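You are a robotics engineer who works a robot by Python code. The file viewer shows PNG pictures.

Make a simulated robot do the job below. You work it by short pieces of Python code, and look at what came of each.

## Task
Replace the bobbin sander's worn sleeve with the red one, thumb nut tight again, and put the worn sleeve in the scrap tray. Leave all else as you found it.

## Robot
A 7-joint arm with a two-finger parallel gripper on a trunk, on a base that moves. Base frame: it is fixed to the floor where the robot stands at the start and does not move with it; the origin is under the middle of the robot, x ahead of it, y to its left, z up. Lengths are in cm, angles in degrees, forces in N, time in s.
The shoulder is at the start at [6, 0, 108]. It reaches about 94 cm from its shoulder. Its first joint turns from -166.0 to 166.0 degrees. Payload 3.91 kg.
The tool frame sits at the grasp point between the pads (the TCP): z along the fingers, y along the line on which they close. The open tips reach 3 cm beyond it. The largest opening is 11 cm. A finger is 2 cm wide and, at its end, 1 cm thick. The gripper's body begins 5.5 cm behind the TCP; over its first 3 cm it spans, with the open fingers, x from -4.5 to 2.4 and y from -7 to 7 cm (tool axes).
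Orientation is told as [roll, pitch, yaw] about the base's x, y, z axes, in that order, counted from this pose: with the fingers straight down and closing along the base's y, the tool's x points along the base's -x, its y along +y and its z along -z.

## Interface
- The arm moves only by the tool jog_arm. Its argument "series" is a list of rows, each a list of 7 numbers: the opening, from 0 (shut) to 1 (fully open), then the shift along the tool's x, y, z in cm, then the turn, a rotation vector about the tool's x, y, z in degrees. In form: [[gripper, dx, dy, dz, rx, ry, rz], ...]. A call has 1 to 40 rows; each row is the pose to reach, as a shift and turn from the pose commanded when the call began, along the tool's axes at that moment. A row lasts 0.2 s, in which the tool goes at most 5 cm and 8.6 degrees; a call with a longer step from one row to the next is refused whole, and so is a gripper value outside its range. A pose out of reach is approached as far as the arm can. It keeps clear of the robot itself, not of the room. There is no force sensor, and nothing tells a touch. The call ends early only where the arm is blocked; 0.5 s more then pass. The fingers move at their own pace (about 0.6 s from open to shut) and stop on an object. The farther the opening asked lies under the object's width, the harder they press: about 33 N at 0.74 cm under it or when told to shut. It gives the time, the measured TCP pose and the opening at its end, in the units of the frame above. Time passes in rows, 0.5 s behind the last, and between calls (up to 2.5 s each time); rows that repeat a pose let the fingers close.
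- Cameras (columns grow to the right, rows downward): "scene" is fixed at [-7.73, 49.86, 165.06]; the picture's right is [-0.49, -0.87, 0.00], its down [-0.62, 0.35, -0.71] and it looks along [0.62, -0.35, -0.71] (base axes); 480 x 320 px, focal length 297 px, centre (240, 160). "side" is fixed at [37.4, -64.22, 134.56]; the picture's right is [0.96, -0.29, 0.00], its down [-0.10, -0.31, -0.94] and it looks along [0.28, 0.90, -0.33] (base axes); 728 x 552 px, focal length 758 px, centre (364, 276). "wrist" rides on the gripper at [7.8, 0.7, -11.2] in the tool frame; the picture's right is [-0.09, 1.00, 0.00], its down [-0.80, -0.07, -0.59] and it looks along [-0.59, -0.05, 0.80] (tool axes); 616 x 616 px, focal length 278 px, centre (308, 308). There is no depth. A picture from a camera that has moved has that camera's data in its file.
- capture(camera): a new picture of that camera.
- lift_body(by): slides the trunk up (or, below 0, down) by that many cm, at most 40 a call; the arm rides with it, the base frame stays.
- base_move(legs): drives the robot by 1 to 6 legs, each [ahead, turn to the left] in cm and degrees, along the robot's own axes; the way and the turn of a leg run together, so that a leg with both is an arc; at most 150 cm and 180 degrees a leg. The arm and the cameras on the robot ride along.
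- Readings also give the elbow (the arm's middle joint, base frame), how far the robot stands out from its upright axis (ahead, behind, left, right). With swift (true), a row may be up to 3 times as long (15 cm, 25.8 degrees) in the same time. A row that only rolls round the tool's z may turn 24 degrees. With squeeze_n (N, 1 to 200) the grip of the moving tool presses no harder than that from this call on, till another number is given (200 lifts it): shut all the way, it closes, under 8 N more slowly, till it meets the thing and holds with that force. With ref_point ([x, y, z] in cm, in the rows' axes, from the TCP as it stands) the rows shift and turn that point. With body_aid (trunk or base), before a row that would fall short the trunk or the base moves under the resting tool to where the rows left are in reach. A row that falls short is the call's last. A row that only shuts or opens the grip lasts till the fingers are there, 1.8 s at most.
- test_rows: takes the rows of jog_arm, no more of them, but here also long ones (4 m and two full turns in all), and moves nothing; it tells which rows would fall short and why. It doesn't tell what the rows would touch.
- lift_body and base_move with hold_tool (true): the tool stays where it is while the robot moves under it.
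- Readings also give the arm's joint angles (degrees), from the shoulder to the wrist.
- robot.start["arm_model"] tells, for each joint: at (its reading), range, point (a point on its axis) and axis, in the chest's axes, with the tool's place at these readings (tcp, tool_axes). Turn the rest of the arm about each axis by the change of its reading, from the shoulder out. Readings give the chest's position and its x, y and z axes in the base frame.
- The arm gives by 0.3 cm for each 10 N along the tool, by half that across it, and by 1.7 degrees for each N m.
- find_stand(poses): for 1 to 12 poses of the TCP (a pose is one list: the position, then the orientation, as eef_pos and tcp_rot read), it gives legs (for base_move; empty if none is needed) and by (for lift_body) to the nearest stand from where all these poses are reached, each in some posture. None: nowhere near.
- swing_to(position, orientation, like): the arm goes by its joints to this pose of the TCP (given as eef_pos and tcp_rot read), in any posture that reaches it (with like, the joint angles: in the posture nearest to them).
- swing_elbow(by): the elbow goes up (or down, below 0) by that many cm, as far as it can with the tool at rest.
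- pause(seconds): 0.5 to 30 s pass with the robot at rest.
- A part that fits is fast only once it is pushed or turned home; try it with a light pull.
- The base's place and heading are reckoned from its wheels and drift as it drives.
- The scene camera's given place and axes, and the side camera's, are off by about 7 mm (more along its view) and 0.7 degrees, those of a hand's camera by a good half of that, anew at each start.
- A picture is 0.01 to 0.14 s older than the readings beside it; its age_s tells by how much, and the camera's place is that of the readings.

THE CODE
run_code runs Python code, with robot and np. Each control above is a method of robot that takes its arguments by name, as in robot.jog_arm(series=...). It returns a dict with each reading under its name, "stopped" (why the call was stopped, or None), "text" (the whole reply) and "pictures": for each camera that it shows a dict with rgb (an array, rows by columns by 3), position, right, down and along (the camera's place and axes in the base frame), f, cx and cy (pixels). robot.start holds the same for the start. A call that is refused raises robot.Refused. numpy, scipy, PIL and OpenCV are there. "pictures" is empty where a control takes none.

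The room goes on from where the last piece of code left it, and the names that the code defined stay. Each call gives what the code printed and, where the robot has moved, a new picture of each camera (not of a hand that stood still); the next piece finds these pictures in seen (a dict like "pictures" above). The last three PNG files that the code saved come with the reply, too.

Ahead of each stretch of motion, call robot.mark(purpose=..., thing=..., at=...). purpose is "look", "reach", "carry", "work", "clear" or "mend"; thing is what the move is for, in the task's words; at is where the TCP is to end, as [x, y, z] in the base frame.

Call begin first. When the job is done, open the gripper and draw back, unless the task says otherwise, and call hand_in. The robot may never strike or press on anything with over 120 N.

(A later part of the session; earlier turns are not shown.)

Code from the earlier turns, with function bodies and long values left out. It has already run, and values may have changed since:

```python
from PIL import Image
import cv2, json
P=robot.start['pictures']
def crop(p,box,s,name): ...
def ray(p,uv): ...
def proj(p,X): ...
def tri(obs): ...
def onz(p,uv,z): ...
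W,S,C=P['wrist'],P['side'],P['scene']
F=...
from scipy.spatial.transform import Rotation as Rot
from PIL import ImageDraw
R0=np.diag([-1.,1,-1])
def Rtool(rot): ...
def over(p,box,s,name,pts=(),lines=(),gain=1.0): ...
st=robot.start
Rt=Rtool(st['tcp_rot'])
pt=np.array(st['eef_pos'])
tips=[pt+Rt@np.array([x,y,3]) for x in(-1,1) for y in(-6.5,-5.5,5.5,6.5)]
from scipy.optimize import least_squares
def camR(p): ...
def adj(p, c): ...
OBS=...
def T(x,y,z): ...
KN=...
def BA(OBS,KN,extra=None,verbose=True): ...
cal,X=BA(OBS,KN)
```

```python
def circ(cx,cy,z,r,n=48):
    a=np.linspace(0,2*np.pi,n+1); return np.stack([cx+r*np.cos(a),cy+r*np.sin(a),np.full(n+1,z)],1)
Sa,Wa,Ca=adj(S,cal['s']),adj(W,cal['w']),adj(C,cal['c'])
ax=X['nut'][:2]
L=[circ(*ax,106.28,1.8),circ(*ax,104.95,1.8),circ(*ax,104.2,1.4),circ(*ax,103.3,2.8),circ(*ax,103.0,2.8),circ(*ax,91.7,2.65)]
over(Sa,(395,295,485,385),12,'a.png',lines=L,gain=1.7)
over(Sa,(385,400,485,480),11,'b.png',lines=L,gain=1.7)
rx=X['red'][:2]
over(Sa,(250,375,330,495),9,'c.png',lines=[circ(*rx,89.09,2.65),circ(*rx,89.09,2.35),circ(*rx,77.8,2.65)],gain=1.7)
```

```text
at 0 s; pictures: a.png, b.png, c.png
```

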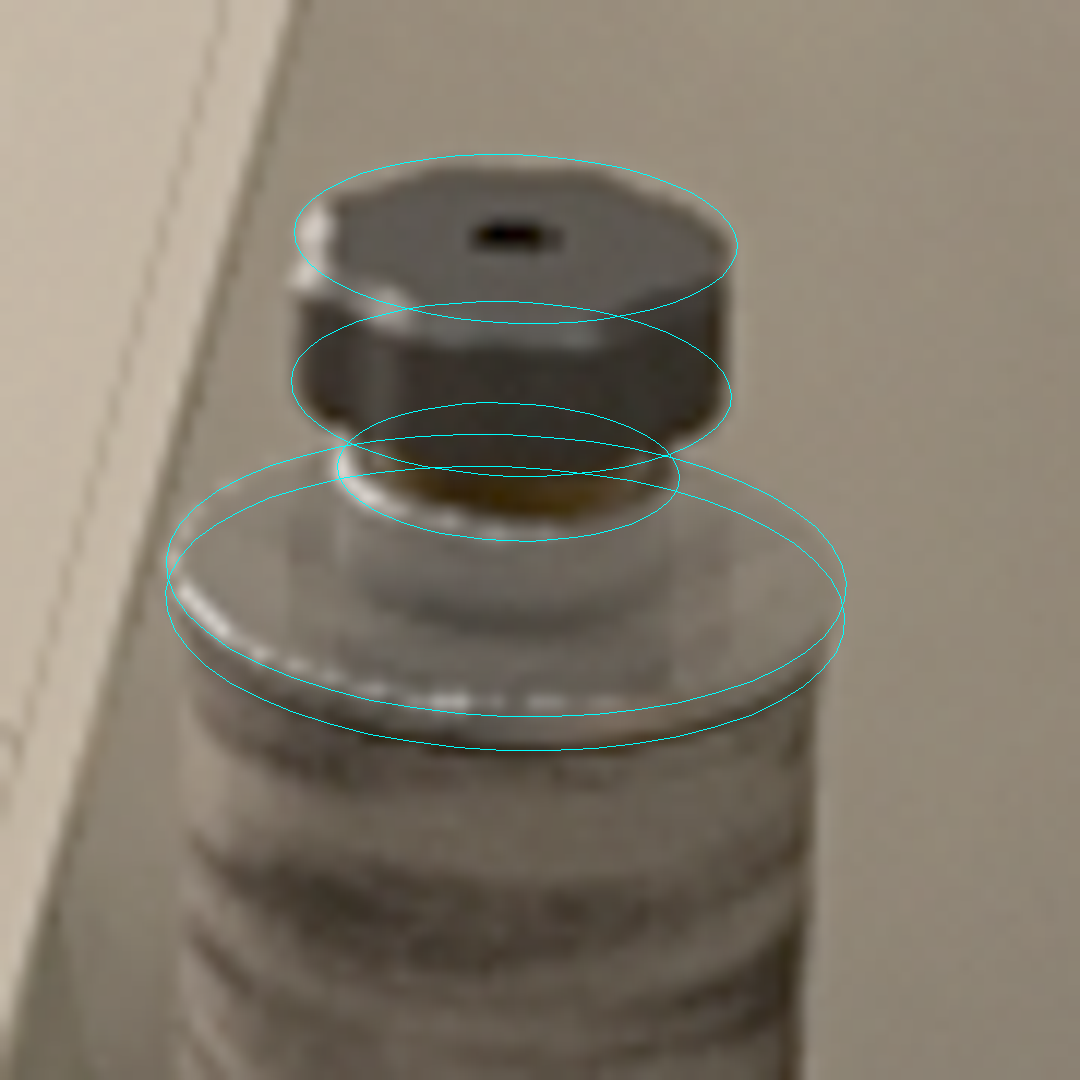

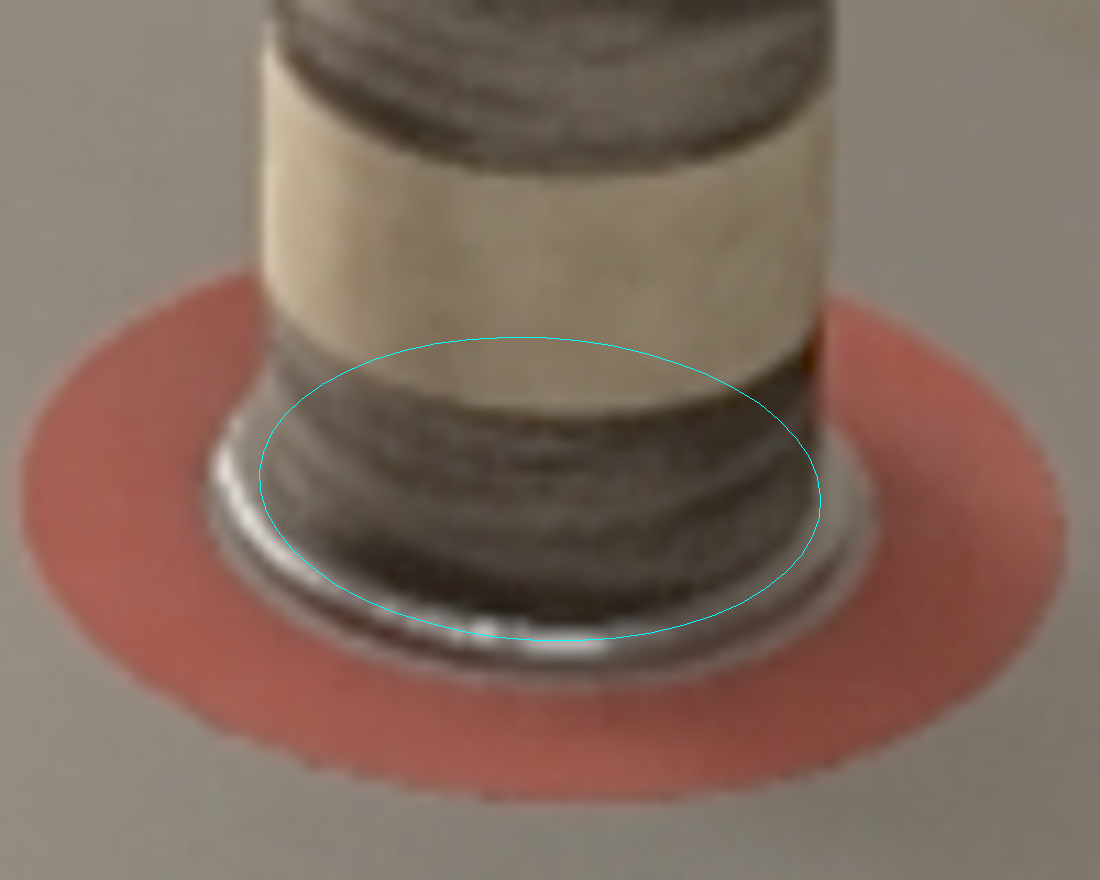

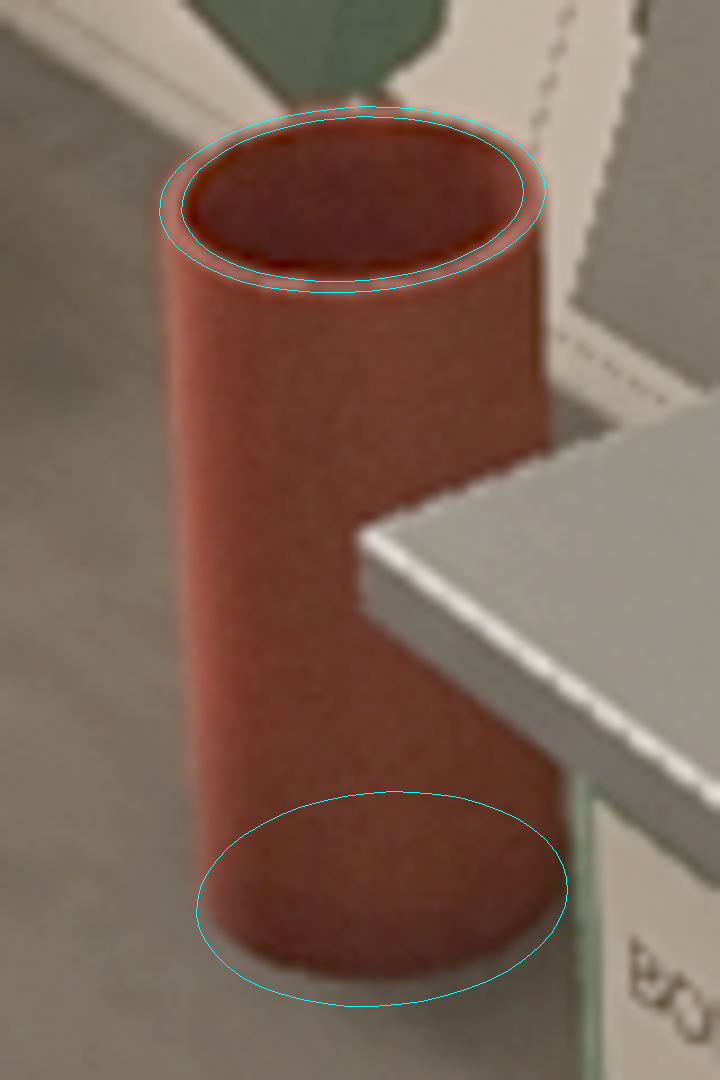

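```python
nrm=np.array([.931,.365]); 
for uv in [(210+270/4.5,130+960/4.5),(210+900/4.5,130+715/4.5)]:
    q=onz(Wa,uv,78.1); print('wall',q.round(1),(q[:2]-ax)@nrm)
from scipy.spatial.transform import Slerp
def Ry(yaw): return Rtool([0,0,yaw])
CMD=dict(p=np.array(st['eef_pos'],float),R=Rtool([0,0,0]),g=1.0,yaw=0.0)
def rows_from(poses):
    out=[]
    for p,yaw,g in poses:
        d=CMD['R'].T@(np.array(p)-CMD['p'])
        out.append([float(np.clip(g,0,1)),*map(float,d),0.,0.,float(-(yaw-CMD['yaw']))])
    return out
def path(way,vmax=3.5,wmax=8.3,smooth=True,start=None):
    """way: list of (pos,yaw,g); rounded polyline, eased in time"""
    s0=start or (CMD['p'],CMD['yaw'],CMD['g'])
    K=np.array([np.r_[s0[0],s0[1],s0[2]]]+[np.r_[p,y,g] for p,y,g in way],float)
    cost=lambda D: np.maximum(np.linalg.norm(D[:,:3],axis=1)/vmax,np.abs(D[:,3])/wmax)+1e-6
    t=np.r_[0,np.cumsum(cost(np.diff(K,axis=0)))]
    tt=np.arange(-1.5,t[-1]+1.5,0.02)
    Q=np.stack([np.interp(tt,t,K[:,i]) for i in range(5)],1)
    if smooth:
        from scipy.ndimage import uniform_filter1d
        Q=uniform_filter1d(Q,61,axis=0,mode='nearest'); a,b=-0.6,t[-1]+0.6
    else: a,b=0,t[-1]
    n=max(1,int(np.ceil(b-a))); ts=np.linspace(a,b,n+1)[1:]
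    Z=np.stack([np.interp(ts,tt,Q[:,i]) for i in range(5)],1); Z[-1]=K[-1]
    return [(z[:3],z[3],z[4]) for z in Z]
LOG=[]
def go(poses,**kw):
    r=robot.jog_arm(series=rows_from(poses),**kw)
    p,yaw,g=poses[-1]
    if r['stopped'] is None: CMD.update(p=np.array(p,float),yaw=yaw,R=Ry(yaw),g=g)
    else: CMD.update(g=g); print('!!! STOPPED',r['stopped'],'\n',r['text'])
    LOG.append(r)
    print('t',r['time'],'pos',r['eef_pos'],'rot',r['tcp_rot'],'open',r['opening'],'J',r['joint angles'],'| cmd',np.round(p,2),round(yaw,1))
    return r
ps=path([((ax[0],ax[1],111.5),-155,0.55)])
print(len(ps)); print(robot.test_rows(series=rows_from(ps))['text'])
ps2=ps+[(np.array([ax[0],ax[1],107.7]),y,0.5) for y in np.arange(-155,170,40)]
print(robot.test_rows(series=rows_from(ps2))['text'])
```

```text
wall [ 94.4 -15.1  78.1] 22.729905709818155
wall [80.  20.9 78.1] 22.435715044156606
20
every row is in reach
every row is in reach
at 0 s; pictures: scene, wrist, side
```

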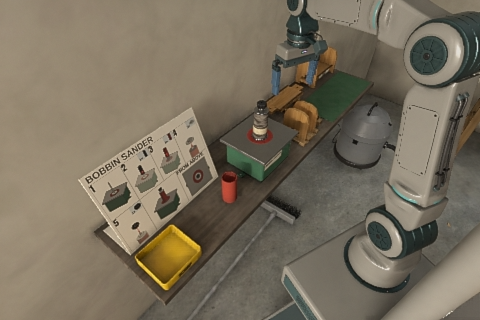

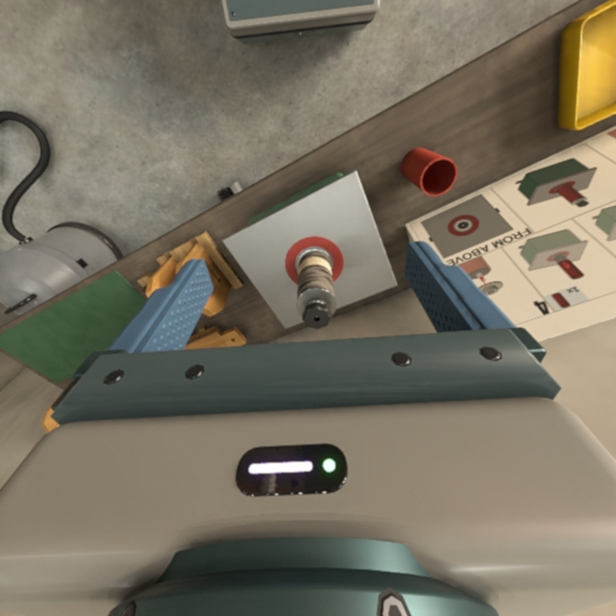

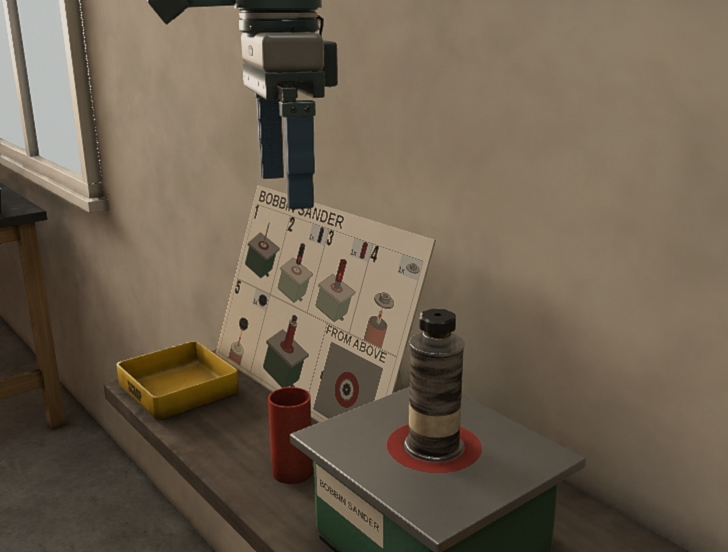

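```python
robot.mark(purpose='reach',thing='thumb nut',at=[64.44,-0.95,107.7])
r=go(path([((ax[0],ax[1],111.3),-145,0.55)]))
print(r['text'])
W1,S1,C1=[robot.capture(camera=c)['pictures'][c] for c in('wrist','side','scene')]
def tool(r): return np.array(r['eef_pos']),Rtool(r['tcp_rot'])
def tipsof(r,o=None):
    p,R=tool(r); o=(o or r['opening'])/2
    return [p+R@np.array([x,y,3]) for x in(-1,1) for y in(-o,o)]
r1=r
over(adj(W1,cal['w']),(220,160,400,340),6,'a.png',tipsof(r)+[X['nut']],lines=[circ(*ax,106.28,1.8)],gain=1.5)
over(adj(S1,cal['s']),(380,230,500,380),7,'b.png',tipsof(r)+[X['nut']],gain=1.6)
```

```text
t 4.4 pos [64.33, -0.97, 111.25] rot [0.0, -0.2, -144.8] open 6.0 J [-9.2, 33.7, -16.5, 73.1, 9.3, 74.7, 137.7] | cmd [ 64.44  -0.95 111.3 ] -145.0
time: 4.4
eef_pos: [64.33, -0.97, 111.25]
tcp_rot: [0.0, -0.2, -144.8]
opening: 6.0
joint angles: [-9.2, 33.7, -16.5, 73.1, 9.3, 74.7, 137.7]
elbow: [30.11, 2.58, 137.83]
joints allow a turn about the tool's z of: [40.0, -340.0]
trunk travel left (down, up): [-52.5, 8.5]
robot x, y, heading: [0.01, -0.04, -0.1]
stands out: [73.9, 25.0, 25.8, 25.8]
chest position: [-0.03, 0.01, 108.14]
chest axes: [[1.0, 0.0, 0.0], [0.0, 1.0, -0.0001], [0.0, 0.0001, 1.0]]
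at 4 s; pictures: scene, wrist, side, a.png, b.png
```

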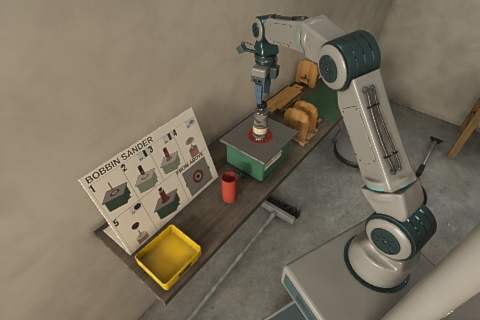

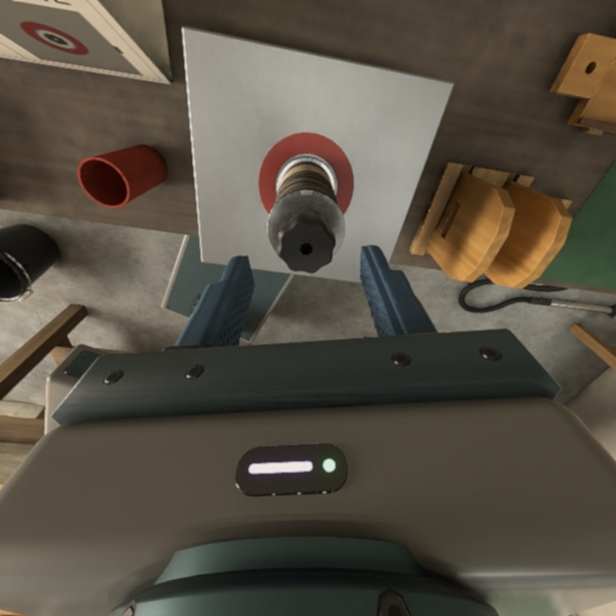

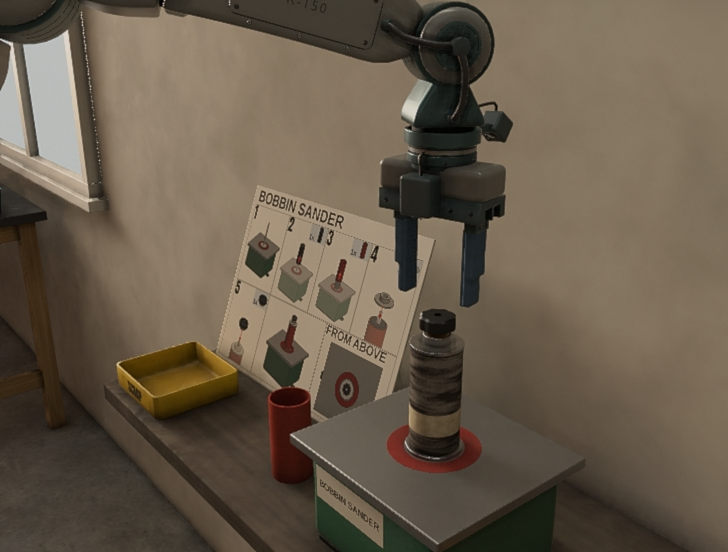

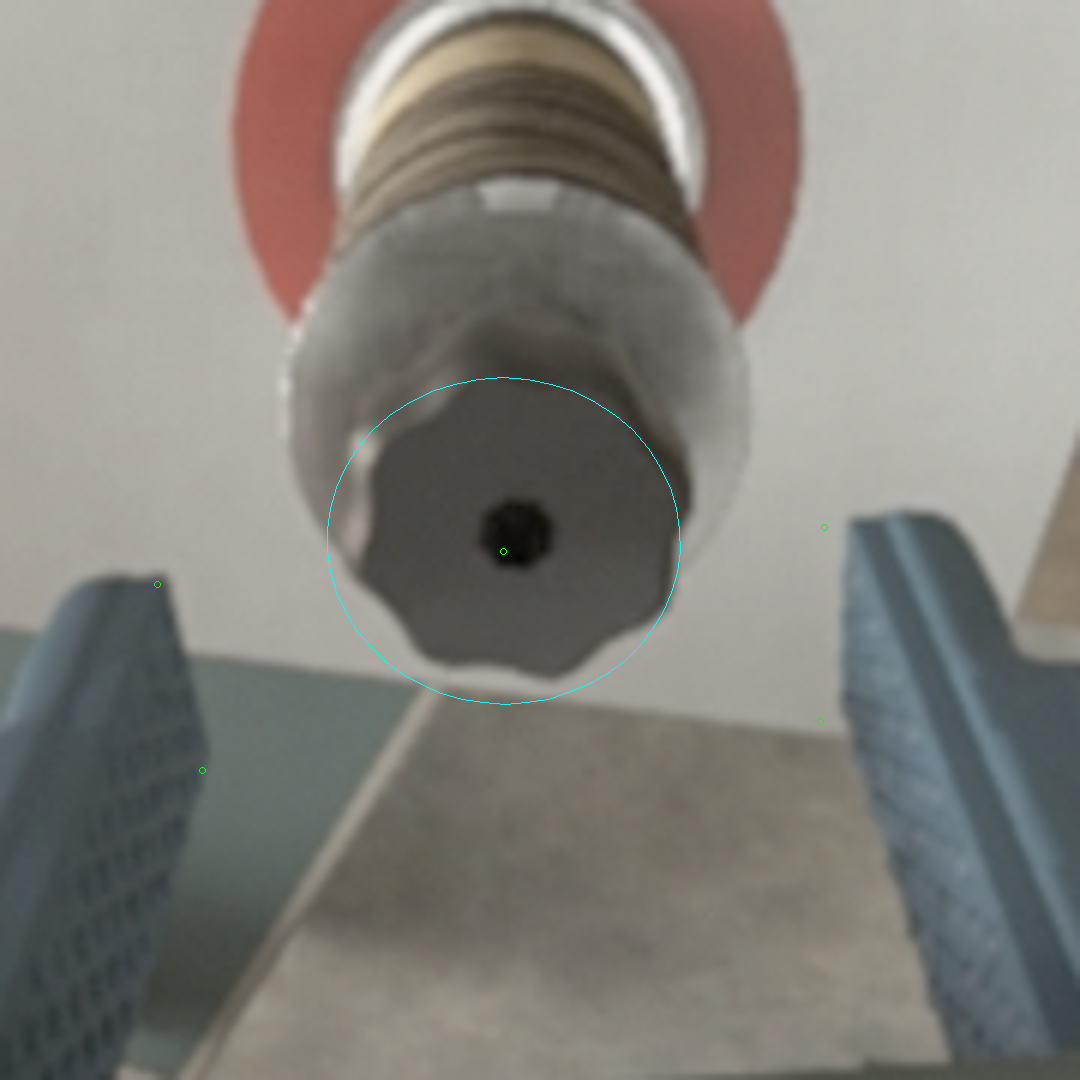

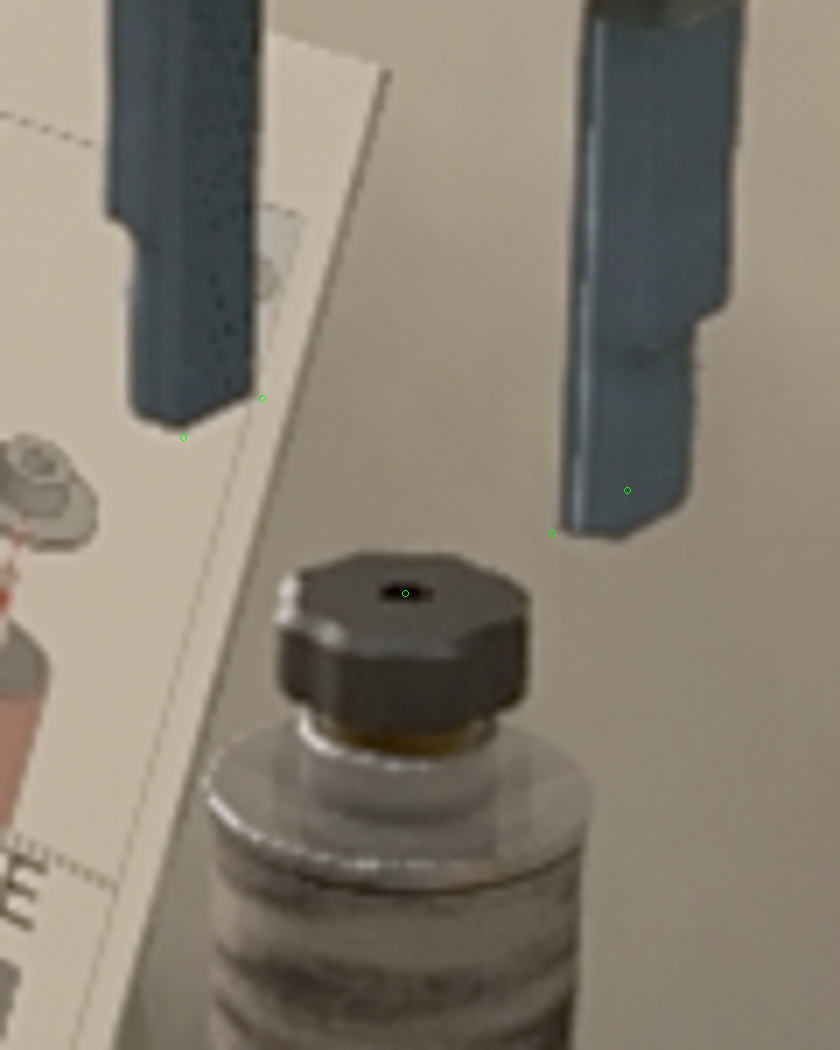

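```python
def grid(p,box,s,name,gain=1.3,step=10):
    rgb=np.clip((p['rgb']/255.)**(1/gain)*255,0,255).astype(np.uint8)
    im=Image.fromarray(rgb).crop(box); im=im.resize((int(im.width*s),int(im.height*s)),Image.BICUBIC); im.save(name)
def corner(p,uv,w=4):
    g=cv2.cvtColor(p['rgb'],cv2.COLOR_RGB2GRAY).astype(np.float32)
    c=np.array([[np.array(uv)-.5]],np.float32)
    cv2.cornerSubPix(g,c,(w,w),(-1,-1),(3,40,.001)); return (c[0,0]+.5).round(2)
for n,uv in dict(D=(182,27),C=(453,84),A=(201,262),BR=(171,84)).items(): print(n,corner(W1,uv))
for n,uv in dict(A=(356,170.7),B=(222.7,240.4),C=(285.8,328.7),D=(397.3,284.9)).items(): print(n,corner(W,uv))
grid(W1,(60,10,260,280),4.5,'a.png')
grid(W1,(240,60,470,290),4.5,'b.png')
print(W1['position'],r1['pictures'].keys(), seen['wrist']['position'])
```

```text
D [181.77  27.12]
C [453.8   83.99]
A [201.76 262.34]
BR [170.92  83.71]
A [356.22 170.2 ]
B [222.28 240.91]
C [285.83 328.86]
D [397.87 285.03]
[ 71.22   2.93 122.26] dict_keys([]) [ 71.22   2.93 122.26]
at 4 s; pictures: a.png, b.png
```

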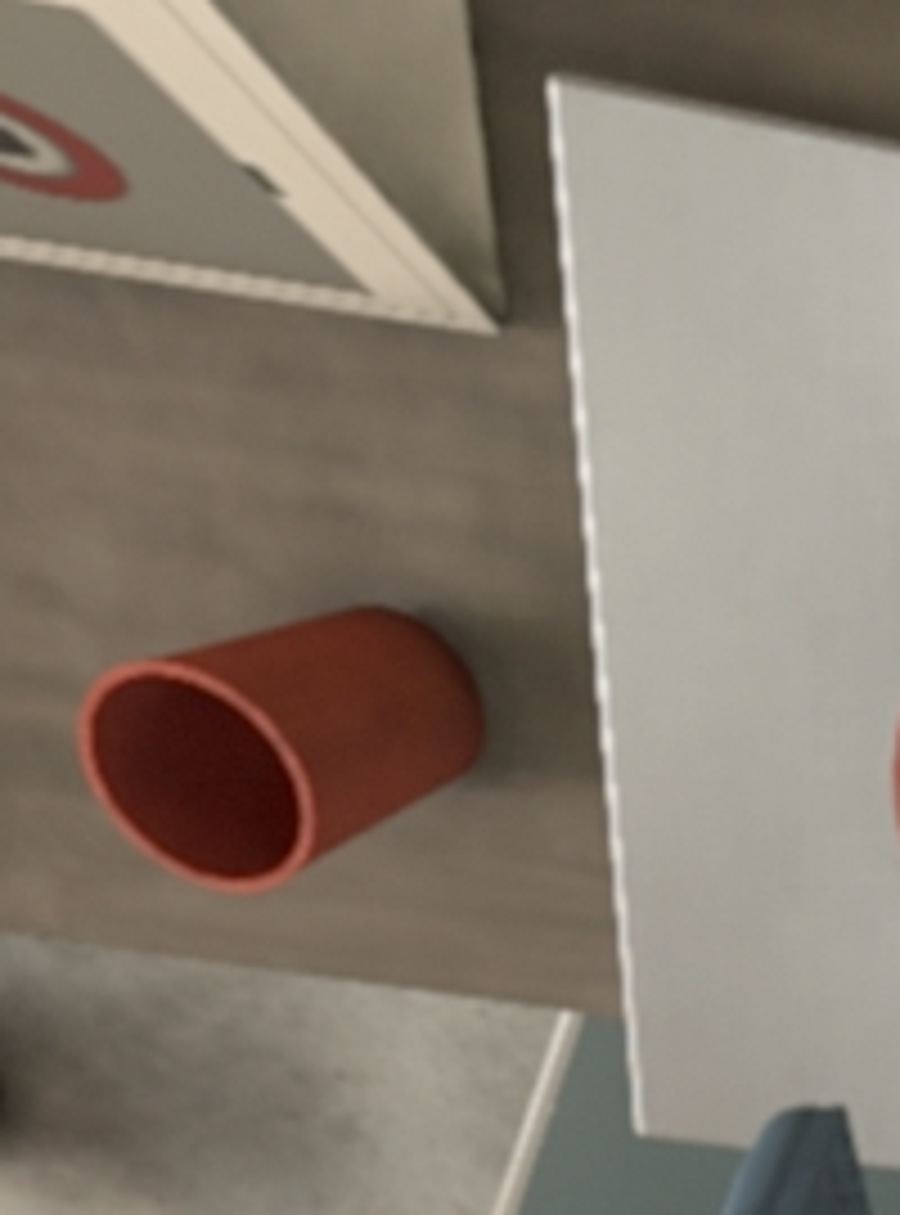

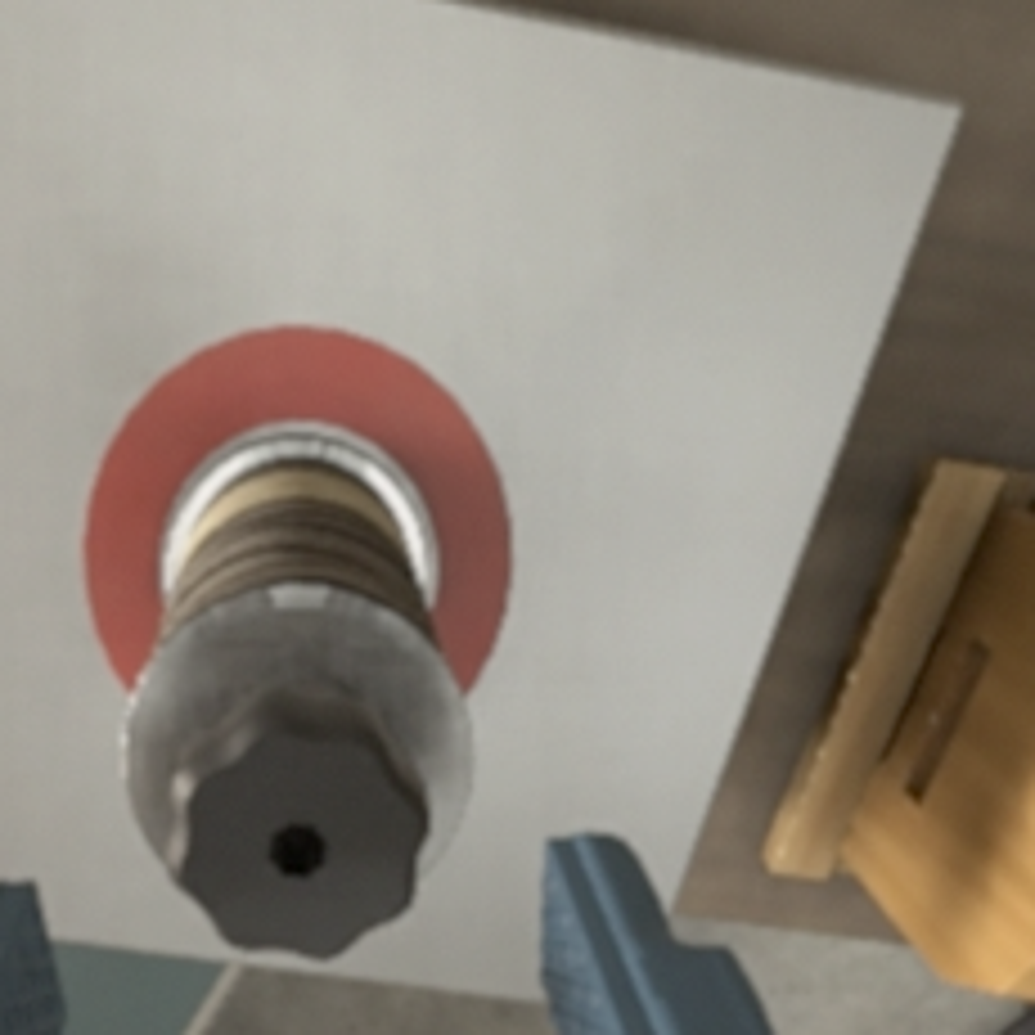

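```python
from scipy.ndimage import map_coordinates, gaussian_filter
def redness(p):
    a=p['rgb'].astype(float); return a[...,0]-a[...,1]
def ring_pts(p,c,kind,cx,cy,z,r):
    q=adj(p,c); I=redness(p); out=[]
    for a in np.radians(np.arange(0,360,6)):
        rr=np.linspace(r-.9,r+.9,73); Y=np.stack([cx+rr*np.cos(a),cy+rr*np.sin(a),np.full(73,z)],1)
        u=proj(q,Y); v=map_coordinates(I,[u[:,1]-.5,u[:,0]-.5],order=1)
        hi,lo=v[:12].mean(),v[-12:].mean()
        if hi>45 and lo<15 and v[:12].std()<8:
            i=np.argmax(v<(hi+lo)/2); f=((hi+lo)/2-v[i-1])/(v[i]-v[i-1]); out.append(u[i-1]+f*(u[i]-u[i-1]))
    return np.array(out)
PICS={'W':('w',W),'W1':('w',W1),'S':('s',S),'C':('c',C)}
PT={
'nut':{'W':(316.9,318.9),'S':(438.0,314.7),'C':(261.6,102.4),'W1':(306.1,249.0)},
'A':{'W':(356.1,170.4),'S':(290.3,434.9),'C':(263.8,164),'W1':(201.3,262.2)},
'B':{'W':(222.4,240.7),'S':(437.7,545.1),'C':(298.9,132.4)},
'C':{'W':(285.8,328.8),'S':(585.1,459.1),'W1':(453.6,83.8)},
'D':{'W':(397.6,285),'C':(220,139.8),'W1':(181.8,27.1)},
'red':{'W':(438.7,176),'S':(289.4,396.9),'C':(229.6,176.9),'W1':(103.9,182.4)},
'cardTL':{'S':(257.5,185.5),'C':(78.4,179.8)},
'cardTR':{'S':(434.3,239.3),'C':(191.6,107.6)},
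'cardBR':{'W':(405.8,224.9),'C':(218.2,176),'W1':(170.9,83.9)},
'cardRing':{'W':(463.3,225.6),'S':(346.75,389.5),'C':(198.1,176.1)},
}
RING={n:ring_pts(p,cal[k],k,*ax,91.35,4.9) for n,(k,p) in PICS.items() if k!='c'}
print({n:len(v) for n,v in RING.items()})
POSE={'W':tool(st),'W1':tool(r1)}
# finger observations: (picture, pose name, sx, sy, opening, uv, sigma)
FO=[('W','W',1,-1,10.99,(204,259.3),1.),('W','W',-1,-1,10.99,(213.7,288),1.),('W','W',1,1,10.99,(409.3,242),1.),('W','W',-1,1,10.99,(405.3,274.3),1.),
('W1','W1',1,-1,6.0,(220+165/6,160+574/6),1),('W1','W1',-1,-1,6.0,(220+208/6,160+755/6),1),('W1','W1',1,1,6.0,(220+849/6,160+520/6),1),('W1','W1',-1,1,6.0,(220+842/6,160+705/6),1),
('S','W',1,1,10.99,(263.5,178.5),.7),('S','W',-1,1,10.99,(283.5,177.25),.7),
('S','W1',-1,1,6.0,(380+180/7,230+431/7),.7),('S','W1',1,1,6.0,(380+254/7,230+396/7),.7),('S','W1',-1,-1,6.0,(380+561/7,230+531/7),.7)]
def BA2(verbose=True):
    names=list(PT); pn=list(POSE)
    X0=[tri([(PICS[k][1],uv) for k,uv in PT[n].items()])[0] for n in names]
    sig=np.r_[[.3,.3,.4,.3,.3,.3, .5,.5,.9,.5,.5,.5, .5,.5,.9,.5,.5,.5],[.15,.1,.1],np.tile([.04,.04,.04,.1,.1,.1],len(pn))]; m=len(sig)
    def un(x):
        c=dict(w=x[:6],s=x[6:12],c=x[12:18]); fg=x[18:21]; dp=dict(zip(pn,x[21:m].reshape(-1,6)))
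        cams={};ps={}
        for n in pn:
            p0,Rr=POSE[n]; D=Rot.from_rotvec(np.radians(dp[n][3:])).as_matrix(); ps[n]=(p0+dp[n][:3],D@Rr,D)
        for n,(k,p) in PICS.items():
            q=adj(p,c[k])
            if k=='w':
                p1,_,D=ps[n]; q['position']=p1+D@(q['position']-POSE[n][0])
                for a in('right','down','along'): q[a]=D@q[a]
            cams[n]=q
        return c,fg,ps,cams,x[m],dict(zip(names,x[m+1:].reshape(-1,3)))
    def res(x,det=False):
        c,fg,ps,cams,rr,X=un(x); r=[x[:m]/sig]
        for n in names:
            for k,uv in PT[n].items(): r.append((proj(cams[k],X[n])-uv)/.45)
        for k,n,sx,sy,o,uv,s_ in FO:
            e=proj(cams[k],ps[n][0]+ps[n][1]@np.array([sx*(1+fg[1]),sy*(o/2+fg[0]),3+fg[2]]))-uv; r.append(e/s_)
            if det: print('finger',k,e.round(1))
        zs=np.array([X[n][2] for n in 'ABCD']); r.append((zs-zs.mean())/.03)
        for k,U in RING.items():
            Y=np.array([onz(cams[k],u,zs.mean()+.02) for u in U]); e=np.linalg.norm(Y[:,:2]-X['nut'][:2],axis=1)-rr; r.append(e/.12)
            if det: print('ring',k,e.mean().round(3),e.std().round(3))
        return np.concatenate(r)
    s=least_squares(res,np.r_[np.zeros(m),4.9,np.ravel(X0)],loss='soft_l1',f_scale=2)
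    c,fg,ps,cams,rr,X=un(s.x); sd=np.sqrt(np.diag(np.linalg.inv(s.jac.T@s.jac)))
    if verbose:
        res(s.x,True)
        for k in c: print(k,c[k].round(2))
        print('finger',fg.round(2),'ring r',rr,{n:(ps[n][0]-POSE[n][0]).round(2) for n in pn})
        for i,n in enumerate(names): print(n,X[n].round(2),sd[m+1+3*i:m+4+3*i].round(2),[(k,*(proj(cams[k],X[n])-uv).round(1)) for k,uv in PT[n].items()])
    return c,X,cams
cal,X2,cams=BA2()
```

```text
{'W': 44, 'W1': 35, 'S': 45}
finger W [ 1.1 -1. ]
finger W [ 1.3 -0.2]
finger W [ 0.1 -0.7]
finger W [-0.2 -1.3]
finger W1 [0.1 1.6]
finger W1 [-0.   1.1]
finger W1 [-3.8  1.4]
finger W1 [-3.2  1.4]
finger S [-0.4 -0.8]
finger S [-0.5 -0.9]
finger S [51.6 11. ]
finger S [51.1 10.2]
finger S [-54.5 -16.3]
ring W -0.019 0.019
ring W1 -0.004 0.019
ring S 0.023 0.039
w [0.09 0.24 0.55 0.27 0.21 0.07]
s [-0.05 -0.23 -0.89 -0.65  0.17  0.49]
c [ 0.5   0.34 -0.62  0.26  0.45 -0.25]
finger [-0.04 -0.06 -0.  ] ring r 4.960532331729342 {'W': array([-0.01, -0.01, -0.04]), 'W1': array([0.01, 0.02, 0.03])}
nut [ 64.54  -1.   106.01] [0.05 0.05 0.13] [('W', 0.3, 0.5), ('S', -0.4, -0.2), ('C', 0.5, 0.4), ('W1', 0.1, -0.6)]
A [50.59  5.86 91.02] [0.07 0.07 0.17] [('W', 0.0, -0.1), ('S', 0.2, -0.4), ('C', 0.5, 0.0), ('W1', 0.0, 0.0)]
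B [ 58.94 -15.5   91.01] [0.08 0.09 0.17] [('W', -0.7, -0.3), ('S', 0.0, -0.5), ('C', -0.4, -0.3)]
C [78.38 -7.86 90.99] [0.1  0.09 0.17] [('W', -0.3, 0.3), ('S', -0.3, -1.2), ('W1', 0.3, 0.2)]
D [70.   13.5  91.03] [0.09 0.1  0.17] [('W', 0.2, 0.1), ('C', -0.0, -0.6), ('W1', 0.0, 0.1)]
red [53.1  18.58 88.46] [0.09 0.12 0.19] [('W', 0.3, 1.0), ('S', 0.1, 0.4), ('C', -0.5, 0.4), ('W1', -0.1, 0.6)]
cardTL [ 57.38  60.89 106.03] [0.23 0.36 0.26] [('S', 0.1, -0.1), ('C', 0.1, 0.2)]
cardTR [ 73.61  21.94 106.2 ] [0.15 0.21 0.19] [('S', -0.1, 0.1), ('C', -0.1, -0.2)]
cardBR [64.03 17.85 78.15] [0.09 0.13 0.28] [('W', -0.2, 0.1), ('C', -0.0, 0.1), ('W1', -0.1, 0.0)]
cardRing [62.82 26.41 83.92] [0.12 0.17 0.25] [('W', 0.0, -0.3), ('S', 0.2, -0.1), ('C', 0.0, -0.1)]
at 4 s; pictures: none, as the robot has not moved
```

```python
FO[-3:]=[('S','W1',-1,-1,6.0,(380+180/7,230+431/7),.7),('S','W1',1,-1,6.0,(380+254/7,230+396/7),.7),('S','W1',-1,1,6.0,(380+561/7,230+531/7),.7)]
cal,X2,cams=BA2()
zt=X2['nut'][2]
for uv in [(358,570),(425,658),(555,680),(668,608),(680,490),(362,440)]:
    q=onz(cams['W1'],(220+uv[0]/6,160+uv[1]/6),zt-.05)-X2['nut']; a=np.degrees(np.arctan2(q[1],q[0])); print(np.hypot(*q[:2]).round(2),a.round(1),(a%45).round(1))
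# rectified top view of nut
def rect(q,c,z,half,n,name,gain=1.6):
    xs=np.linspace(-half,half,n); U,V=np.meshgrid(xs,xs)
    Y=np.stack([c[0]-V,c[1]-U,np.full_like(U,z)],-1); u=proj(q,Y).astype(np.float32)-.5
    im=cv2.remap(q['rgb'],u[...,0],u[...,1],cv2.INTER_CUBIC); im=np.clip((im/255.)**(1/gain)*255,0,255).astype(np.uint8)
    im=Image.fromarray(im); d=ImageDraw.Draw(im)
    for k in range(-int(half),int(half)+1):
        t=(k+half)/(2*half)*(n-1); d.line([(t,0),(t,n)],fill=(0,160,160) if k else (0,255,0)); d.line([(0,t),(n,t)],fill=(0,160,160) if k else (0,255,0))
    im.save(name)
rect(cams['W1'],X2['nut'],zt,3,800,'a.png')
```

```text
finger W [ 1.  -1.4]
finger W [ 1.2 -0.8]
finger W [ 1.4 -0.9]
finger W [ 1.  -1.7]
finger W1 [-0.8  1.3]
finger W1 [-0.9  0.6]
finger W1 [-1.5  1. ]
finger W1 [-1.2  0.8]
finger S [-0.1 -0.2]
finger S [ 0.1 -0.3]
finger S [-0.5  0.2]
finger S [-0.3 -0.1]
finger S [-0.6  0.1]
ring W -0.009 0.02
ring W1 -0.004 0.014
ring S 0.012 0.036
w [ 0.05  0.24  0.26  0.04  0.25 -0.01]
s [-0.04 -0.22 -0.58 -0.5   0.12  0.2 ]
c [ 0.49  0.37 -0.53  0.4   0.44 -0.32]
finger [ 0.1  -0.04  0.01] ring r 4.953931281272198 {'W': array([-0.01,  0.01, -0.02]), 'W1': array([ 0.01, -0.01,  0.02])}
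nut [ 64.55  -0.94 106.23] [0.05 0.04 0.11] [('W', 0.4, 0.3), ('S', 0.3, 0.0), ('C', 0.5, 0.5), ('W1', -0.3, -0.0)]
A [50.62  5.86 91.35] [0.06 0.07 0.14] [('W', -0.0, 0.2), ('S', -0.2, -0.9), ('C', 0.6, -0.0), ('W1', 0.2, 0.0)]
B [ 58.98 -15.44  91.35] [0.07 0.09 0.14] [('W', -0.6, -0.2), ('S', 0.0, -0.4), ('C', -0.3, -0.3)]
C [78.36 -7.73 91.35] [0.09 0.08 0.15] [('W', -0.0, -0.1), ('S', 0.0, -0.8), ('W1', 0.2, 0.2)]
D [69.99 13.53 91.36] [0.08 0.09 0.14] [('W', -0.1, 0.0), ('C', -0.0, -0.7), ('W1', -0.1, 0.0)]
red [53.11 18.59 88.76] [0.09 0.11 0.17] [('W', 0.2, 1.2), ('S', -0.2, 0.2), ('C', -0.6, 0.4), ('W1', 0.0, 0.4)]
cardTL [ 57.22  60.79 106.28] [0.23 0.34 0.24] [('S', 0.1, -0.1), ('C', 0.1, 0.3)]
cardTR [ 73.48  22.   106.5 ] [0.14 0.21 0.17] [('S', -0.0, 0.1), ('C', -0.1, -0.2)]
cardBR [63.99 17.83 78.59] [0.09 0.12 0.26] [('W', -0.3, -0.1), ('C', 0.0, -0.0), ('W1', -0.2, -0.1)]
cardRing [62.81 26.44 84.26] [0.12 0.16 0.23] [('W', -0.1, -0.2), ('S', 0.1, -0.1), ('C', -0.1, -0.1)]
1.7 134.9 44.9
1.77 176.6 41.6
1.8 -135.8 44.2
1.85 -88.0 2.0
1.74 -44.6 0.4
1.81 87.2 42.2
at 4 s; pictures: a.png
```

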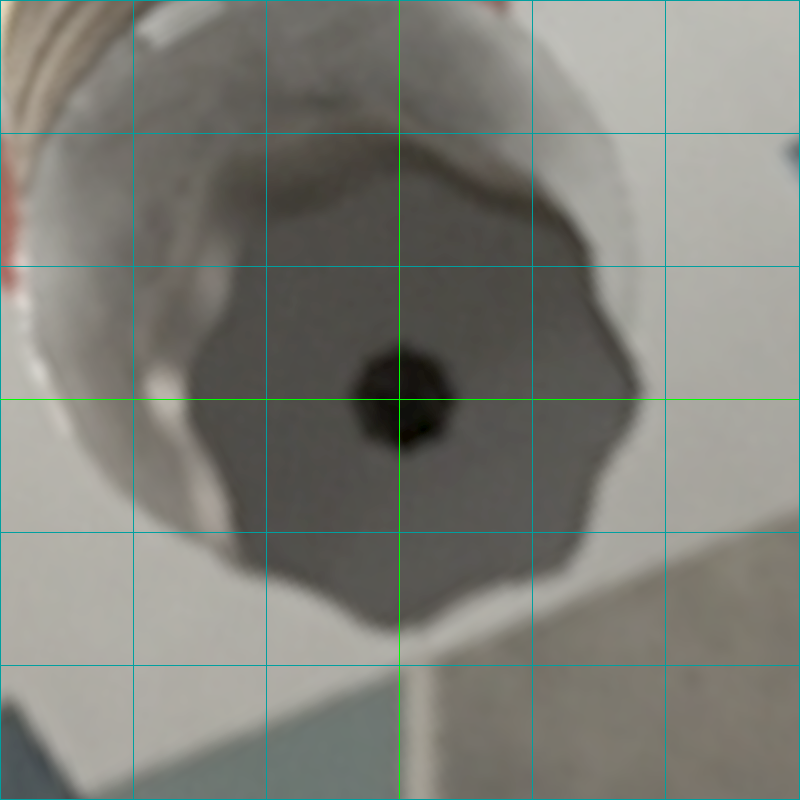

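```python
AX=np.array([64.55,-0.94])
CMD['p']=CMD['p']+np.array([-0.07,-0.01,-0.03])   # book-keeping: align my record of the command with the readings
ps=path([((*AX,107.65),-157.5,0.45)],vmax=1.5)
ps+=[(ps[-1][0],-157.5,0.0)]
r=go(ps); print(r['text'])
def snap():
    return [robot.capture(camera=c)['pictures'][c] for c in('wrist','side','scene')]
W2,S2,C2=snap(); r2=r
over(adj(W2,cal['w']),(220,190,400,350),6,'a.png',tipsof(r),lines=[circ(*AX,106.23,1.8)],gain=1.5)
over(adj(S2,cal['s']),(390,270,490,380),9,'b.png',tipsof(r),gain=1.6)
```

```text
t 6.6 pos [64.61, -0.89, 107.65] rot [0.0, -0.1, -157.5] open 3.47 J [-10.9, 35.6, -19.0, 76.5, 11.6, 69.9, 148.8] | cmd [ 64.55  -0.94 107.65] -157.5
time: 6.6
eef_pos: [64.61, -0.89, 107.65]
tcp_rot: [0.0, -0.1, -157.5]
opening: 3.47
joint angles: [-10.9, 35.6, -19.0, 76.5, 11.6, 69.9, 148.8]
elbow: [30.98, 3.59, 136.75]
joints allow a turn about the tool's z of: [50.0, -360.0]
trunk travel left (down, up): [-52.5, 8.5]
robot x, y, heading: [0.01, -0.04, -0.1]
stands out: [74.6, 25.0, 25.8, 25.8]
chest position: [-0.03, 0.01, 108.14]
chest axes: [[1.0, 0.0, 0.0], [0.0, 1.0, -0.0001], [0.0, 0.0001, 1.0]]
at 7 s; pictures: scene, wrist, side, a.png, b.png
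```

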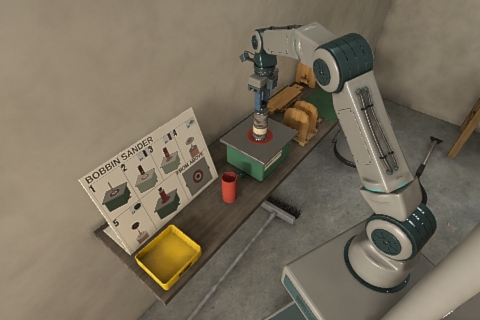

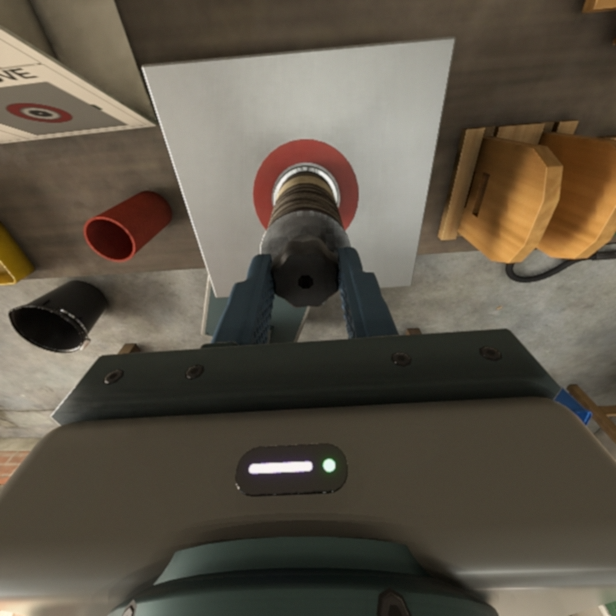

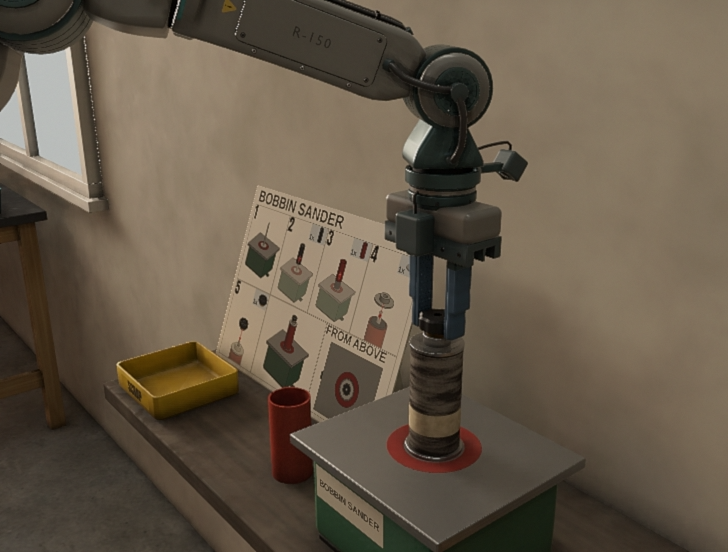

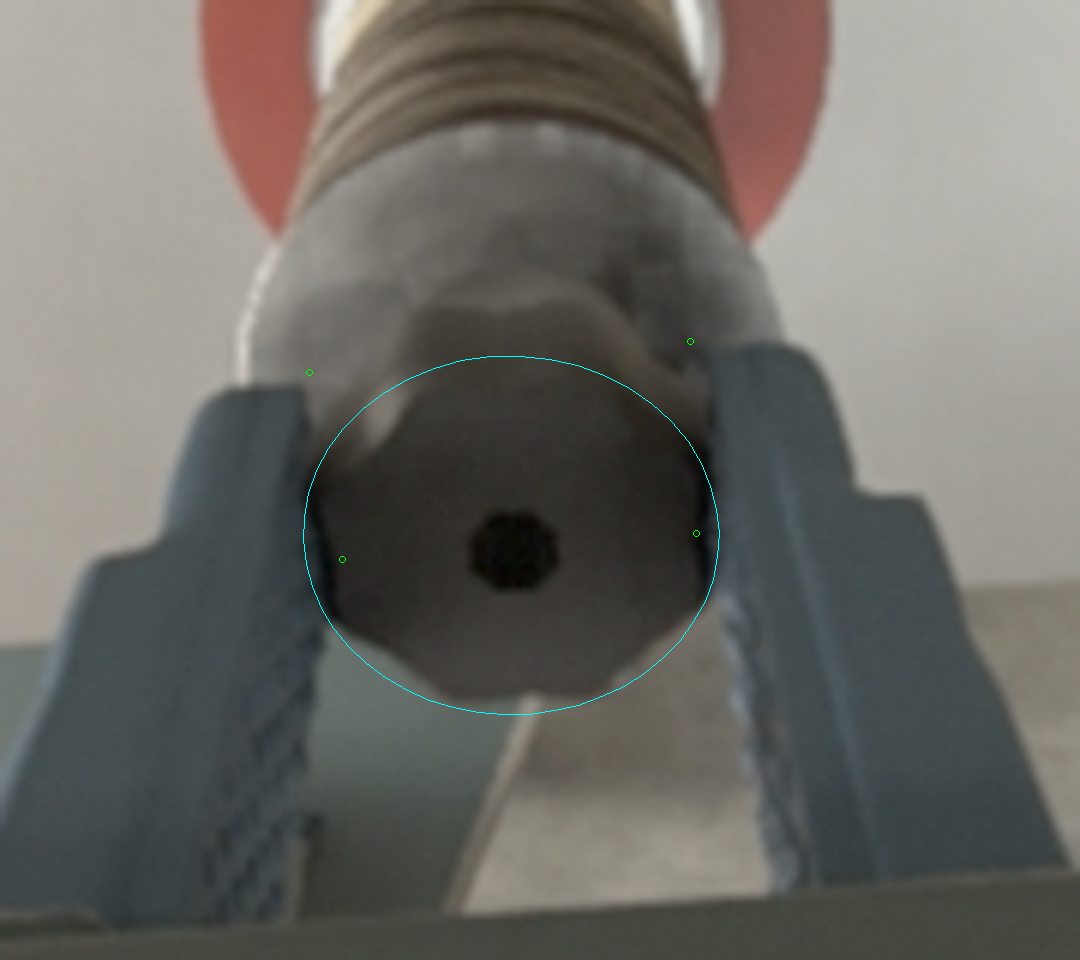

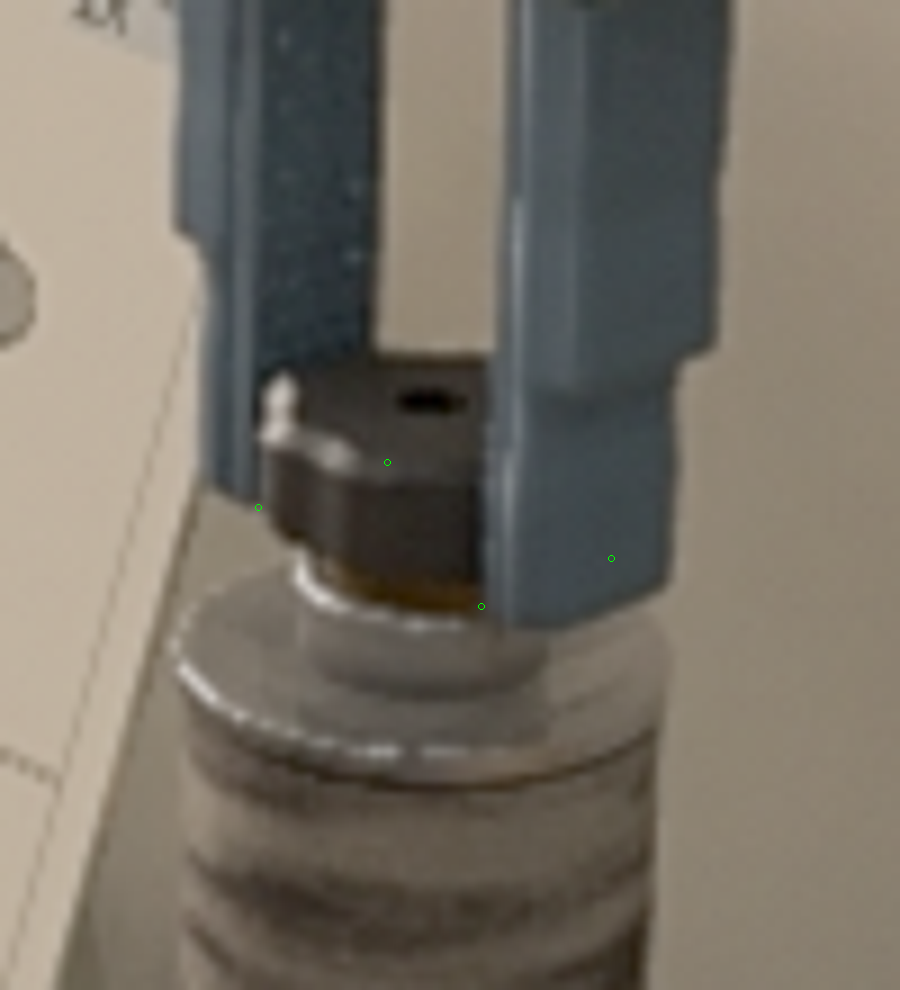

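```python
robot.mark(purpose='work',thing='thumb nut',at=[64.55,-0.94,107.9])
ps=[(np.array([*AX,107.65+0.05*k/8]),-157.5+67.5*k/8,0.0) for k in range(1,9)]
r=go(ps); print(r['text'])
W3,S3,C3=snap(); r3=r
over(adj(W3,cal['w']),(220,190,400,350),6,'a.png',gain=1.5)
over(adj(S3,cal['s']),(390,270,490,470),5.5,'b.png',gain=1.6)
over(adj(S2,cal['s']),(390,270,490,470),5.5,'c.png',gain=1.6)
```

```text
t 8.6 pos [64.57, -0.87, 107.67] rot [0.1, -0.1, -89.8] open 3.47 J [-2.4, 34.4, -5.3, 76.7, 3.1, 69.1, 86.9] | cmd [ 64.55  -0.94 107.7 ] -90.0
time: 8.6
eef_pos: [64.57, -0.87, 107.67]
tcp_rot: [0.1, -0.1, -89.8]
opening: 3.47
joint angles: [-2.4, 34.4, -5.3, 76.7, 3.1, 69.1, 86.9]
elbow: [30.72, 0.66, 137.1]
joints allow a turn about the tool's z of: [110.0, -290.0]
trunk travel left (down, up): [-52.5, 8.5]
robot x, y, heading: [0.01, -0.04, -0.1]
stands out: [70.2, 25.0, 25.8, 25.8]
chest position: [-0.02, 0.03, 108.14]
chest axes: [[1.0, 0.0001, -0.0001], [-0.0001, 1.0, -0.0003], [0.0001, 0.0003, 1.0]]
at 9 s; pictures: scene, wrist, side, a.png, b.png, c.png
```

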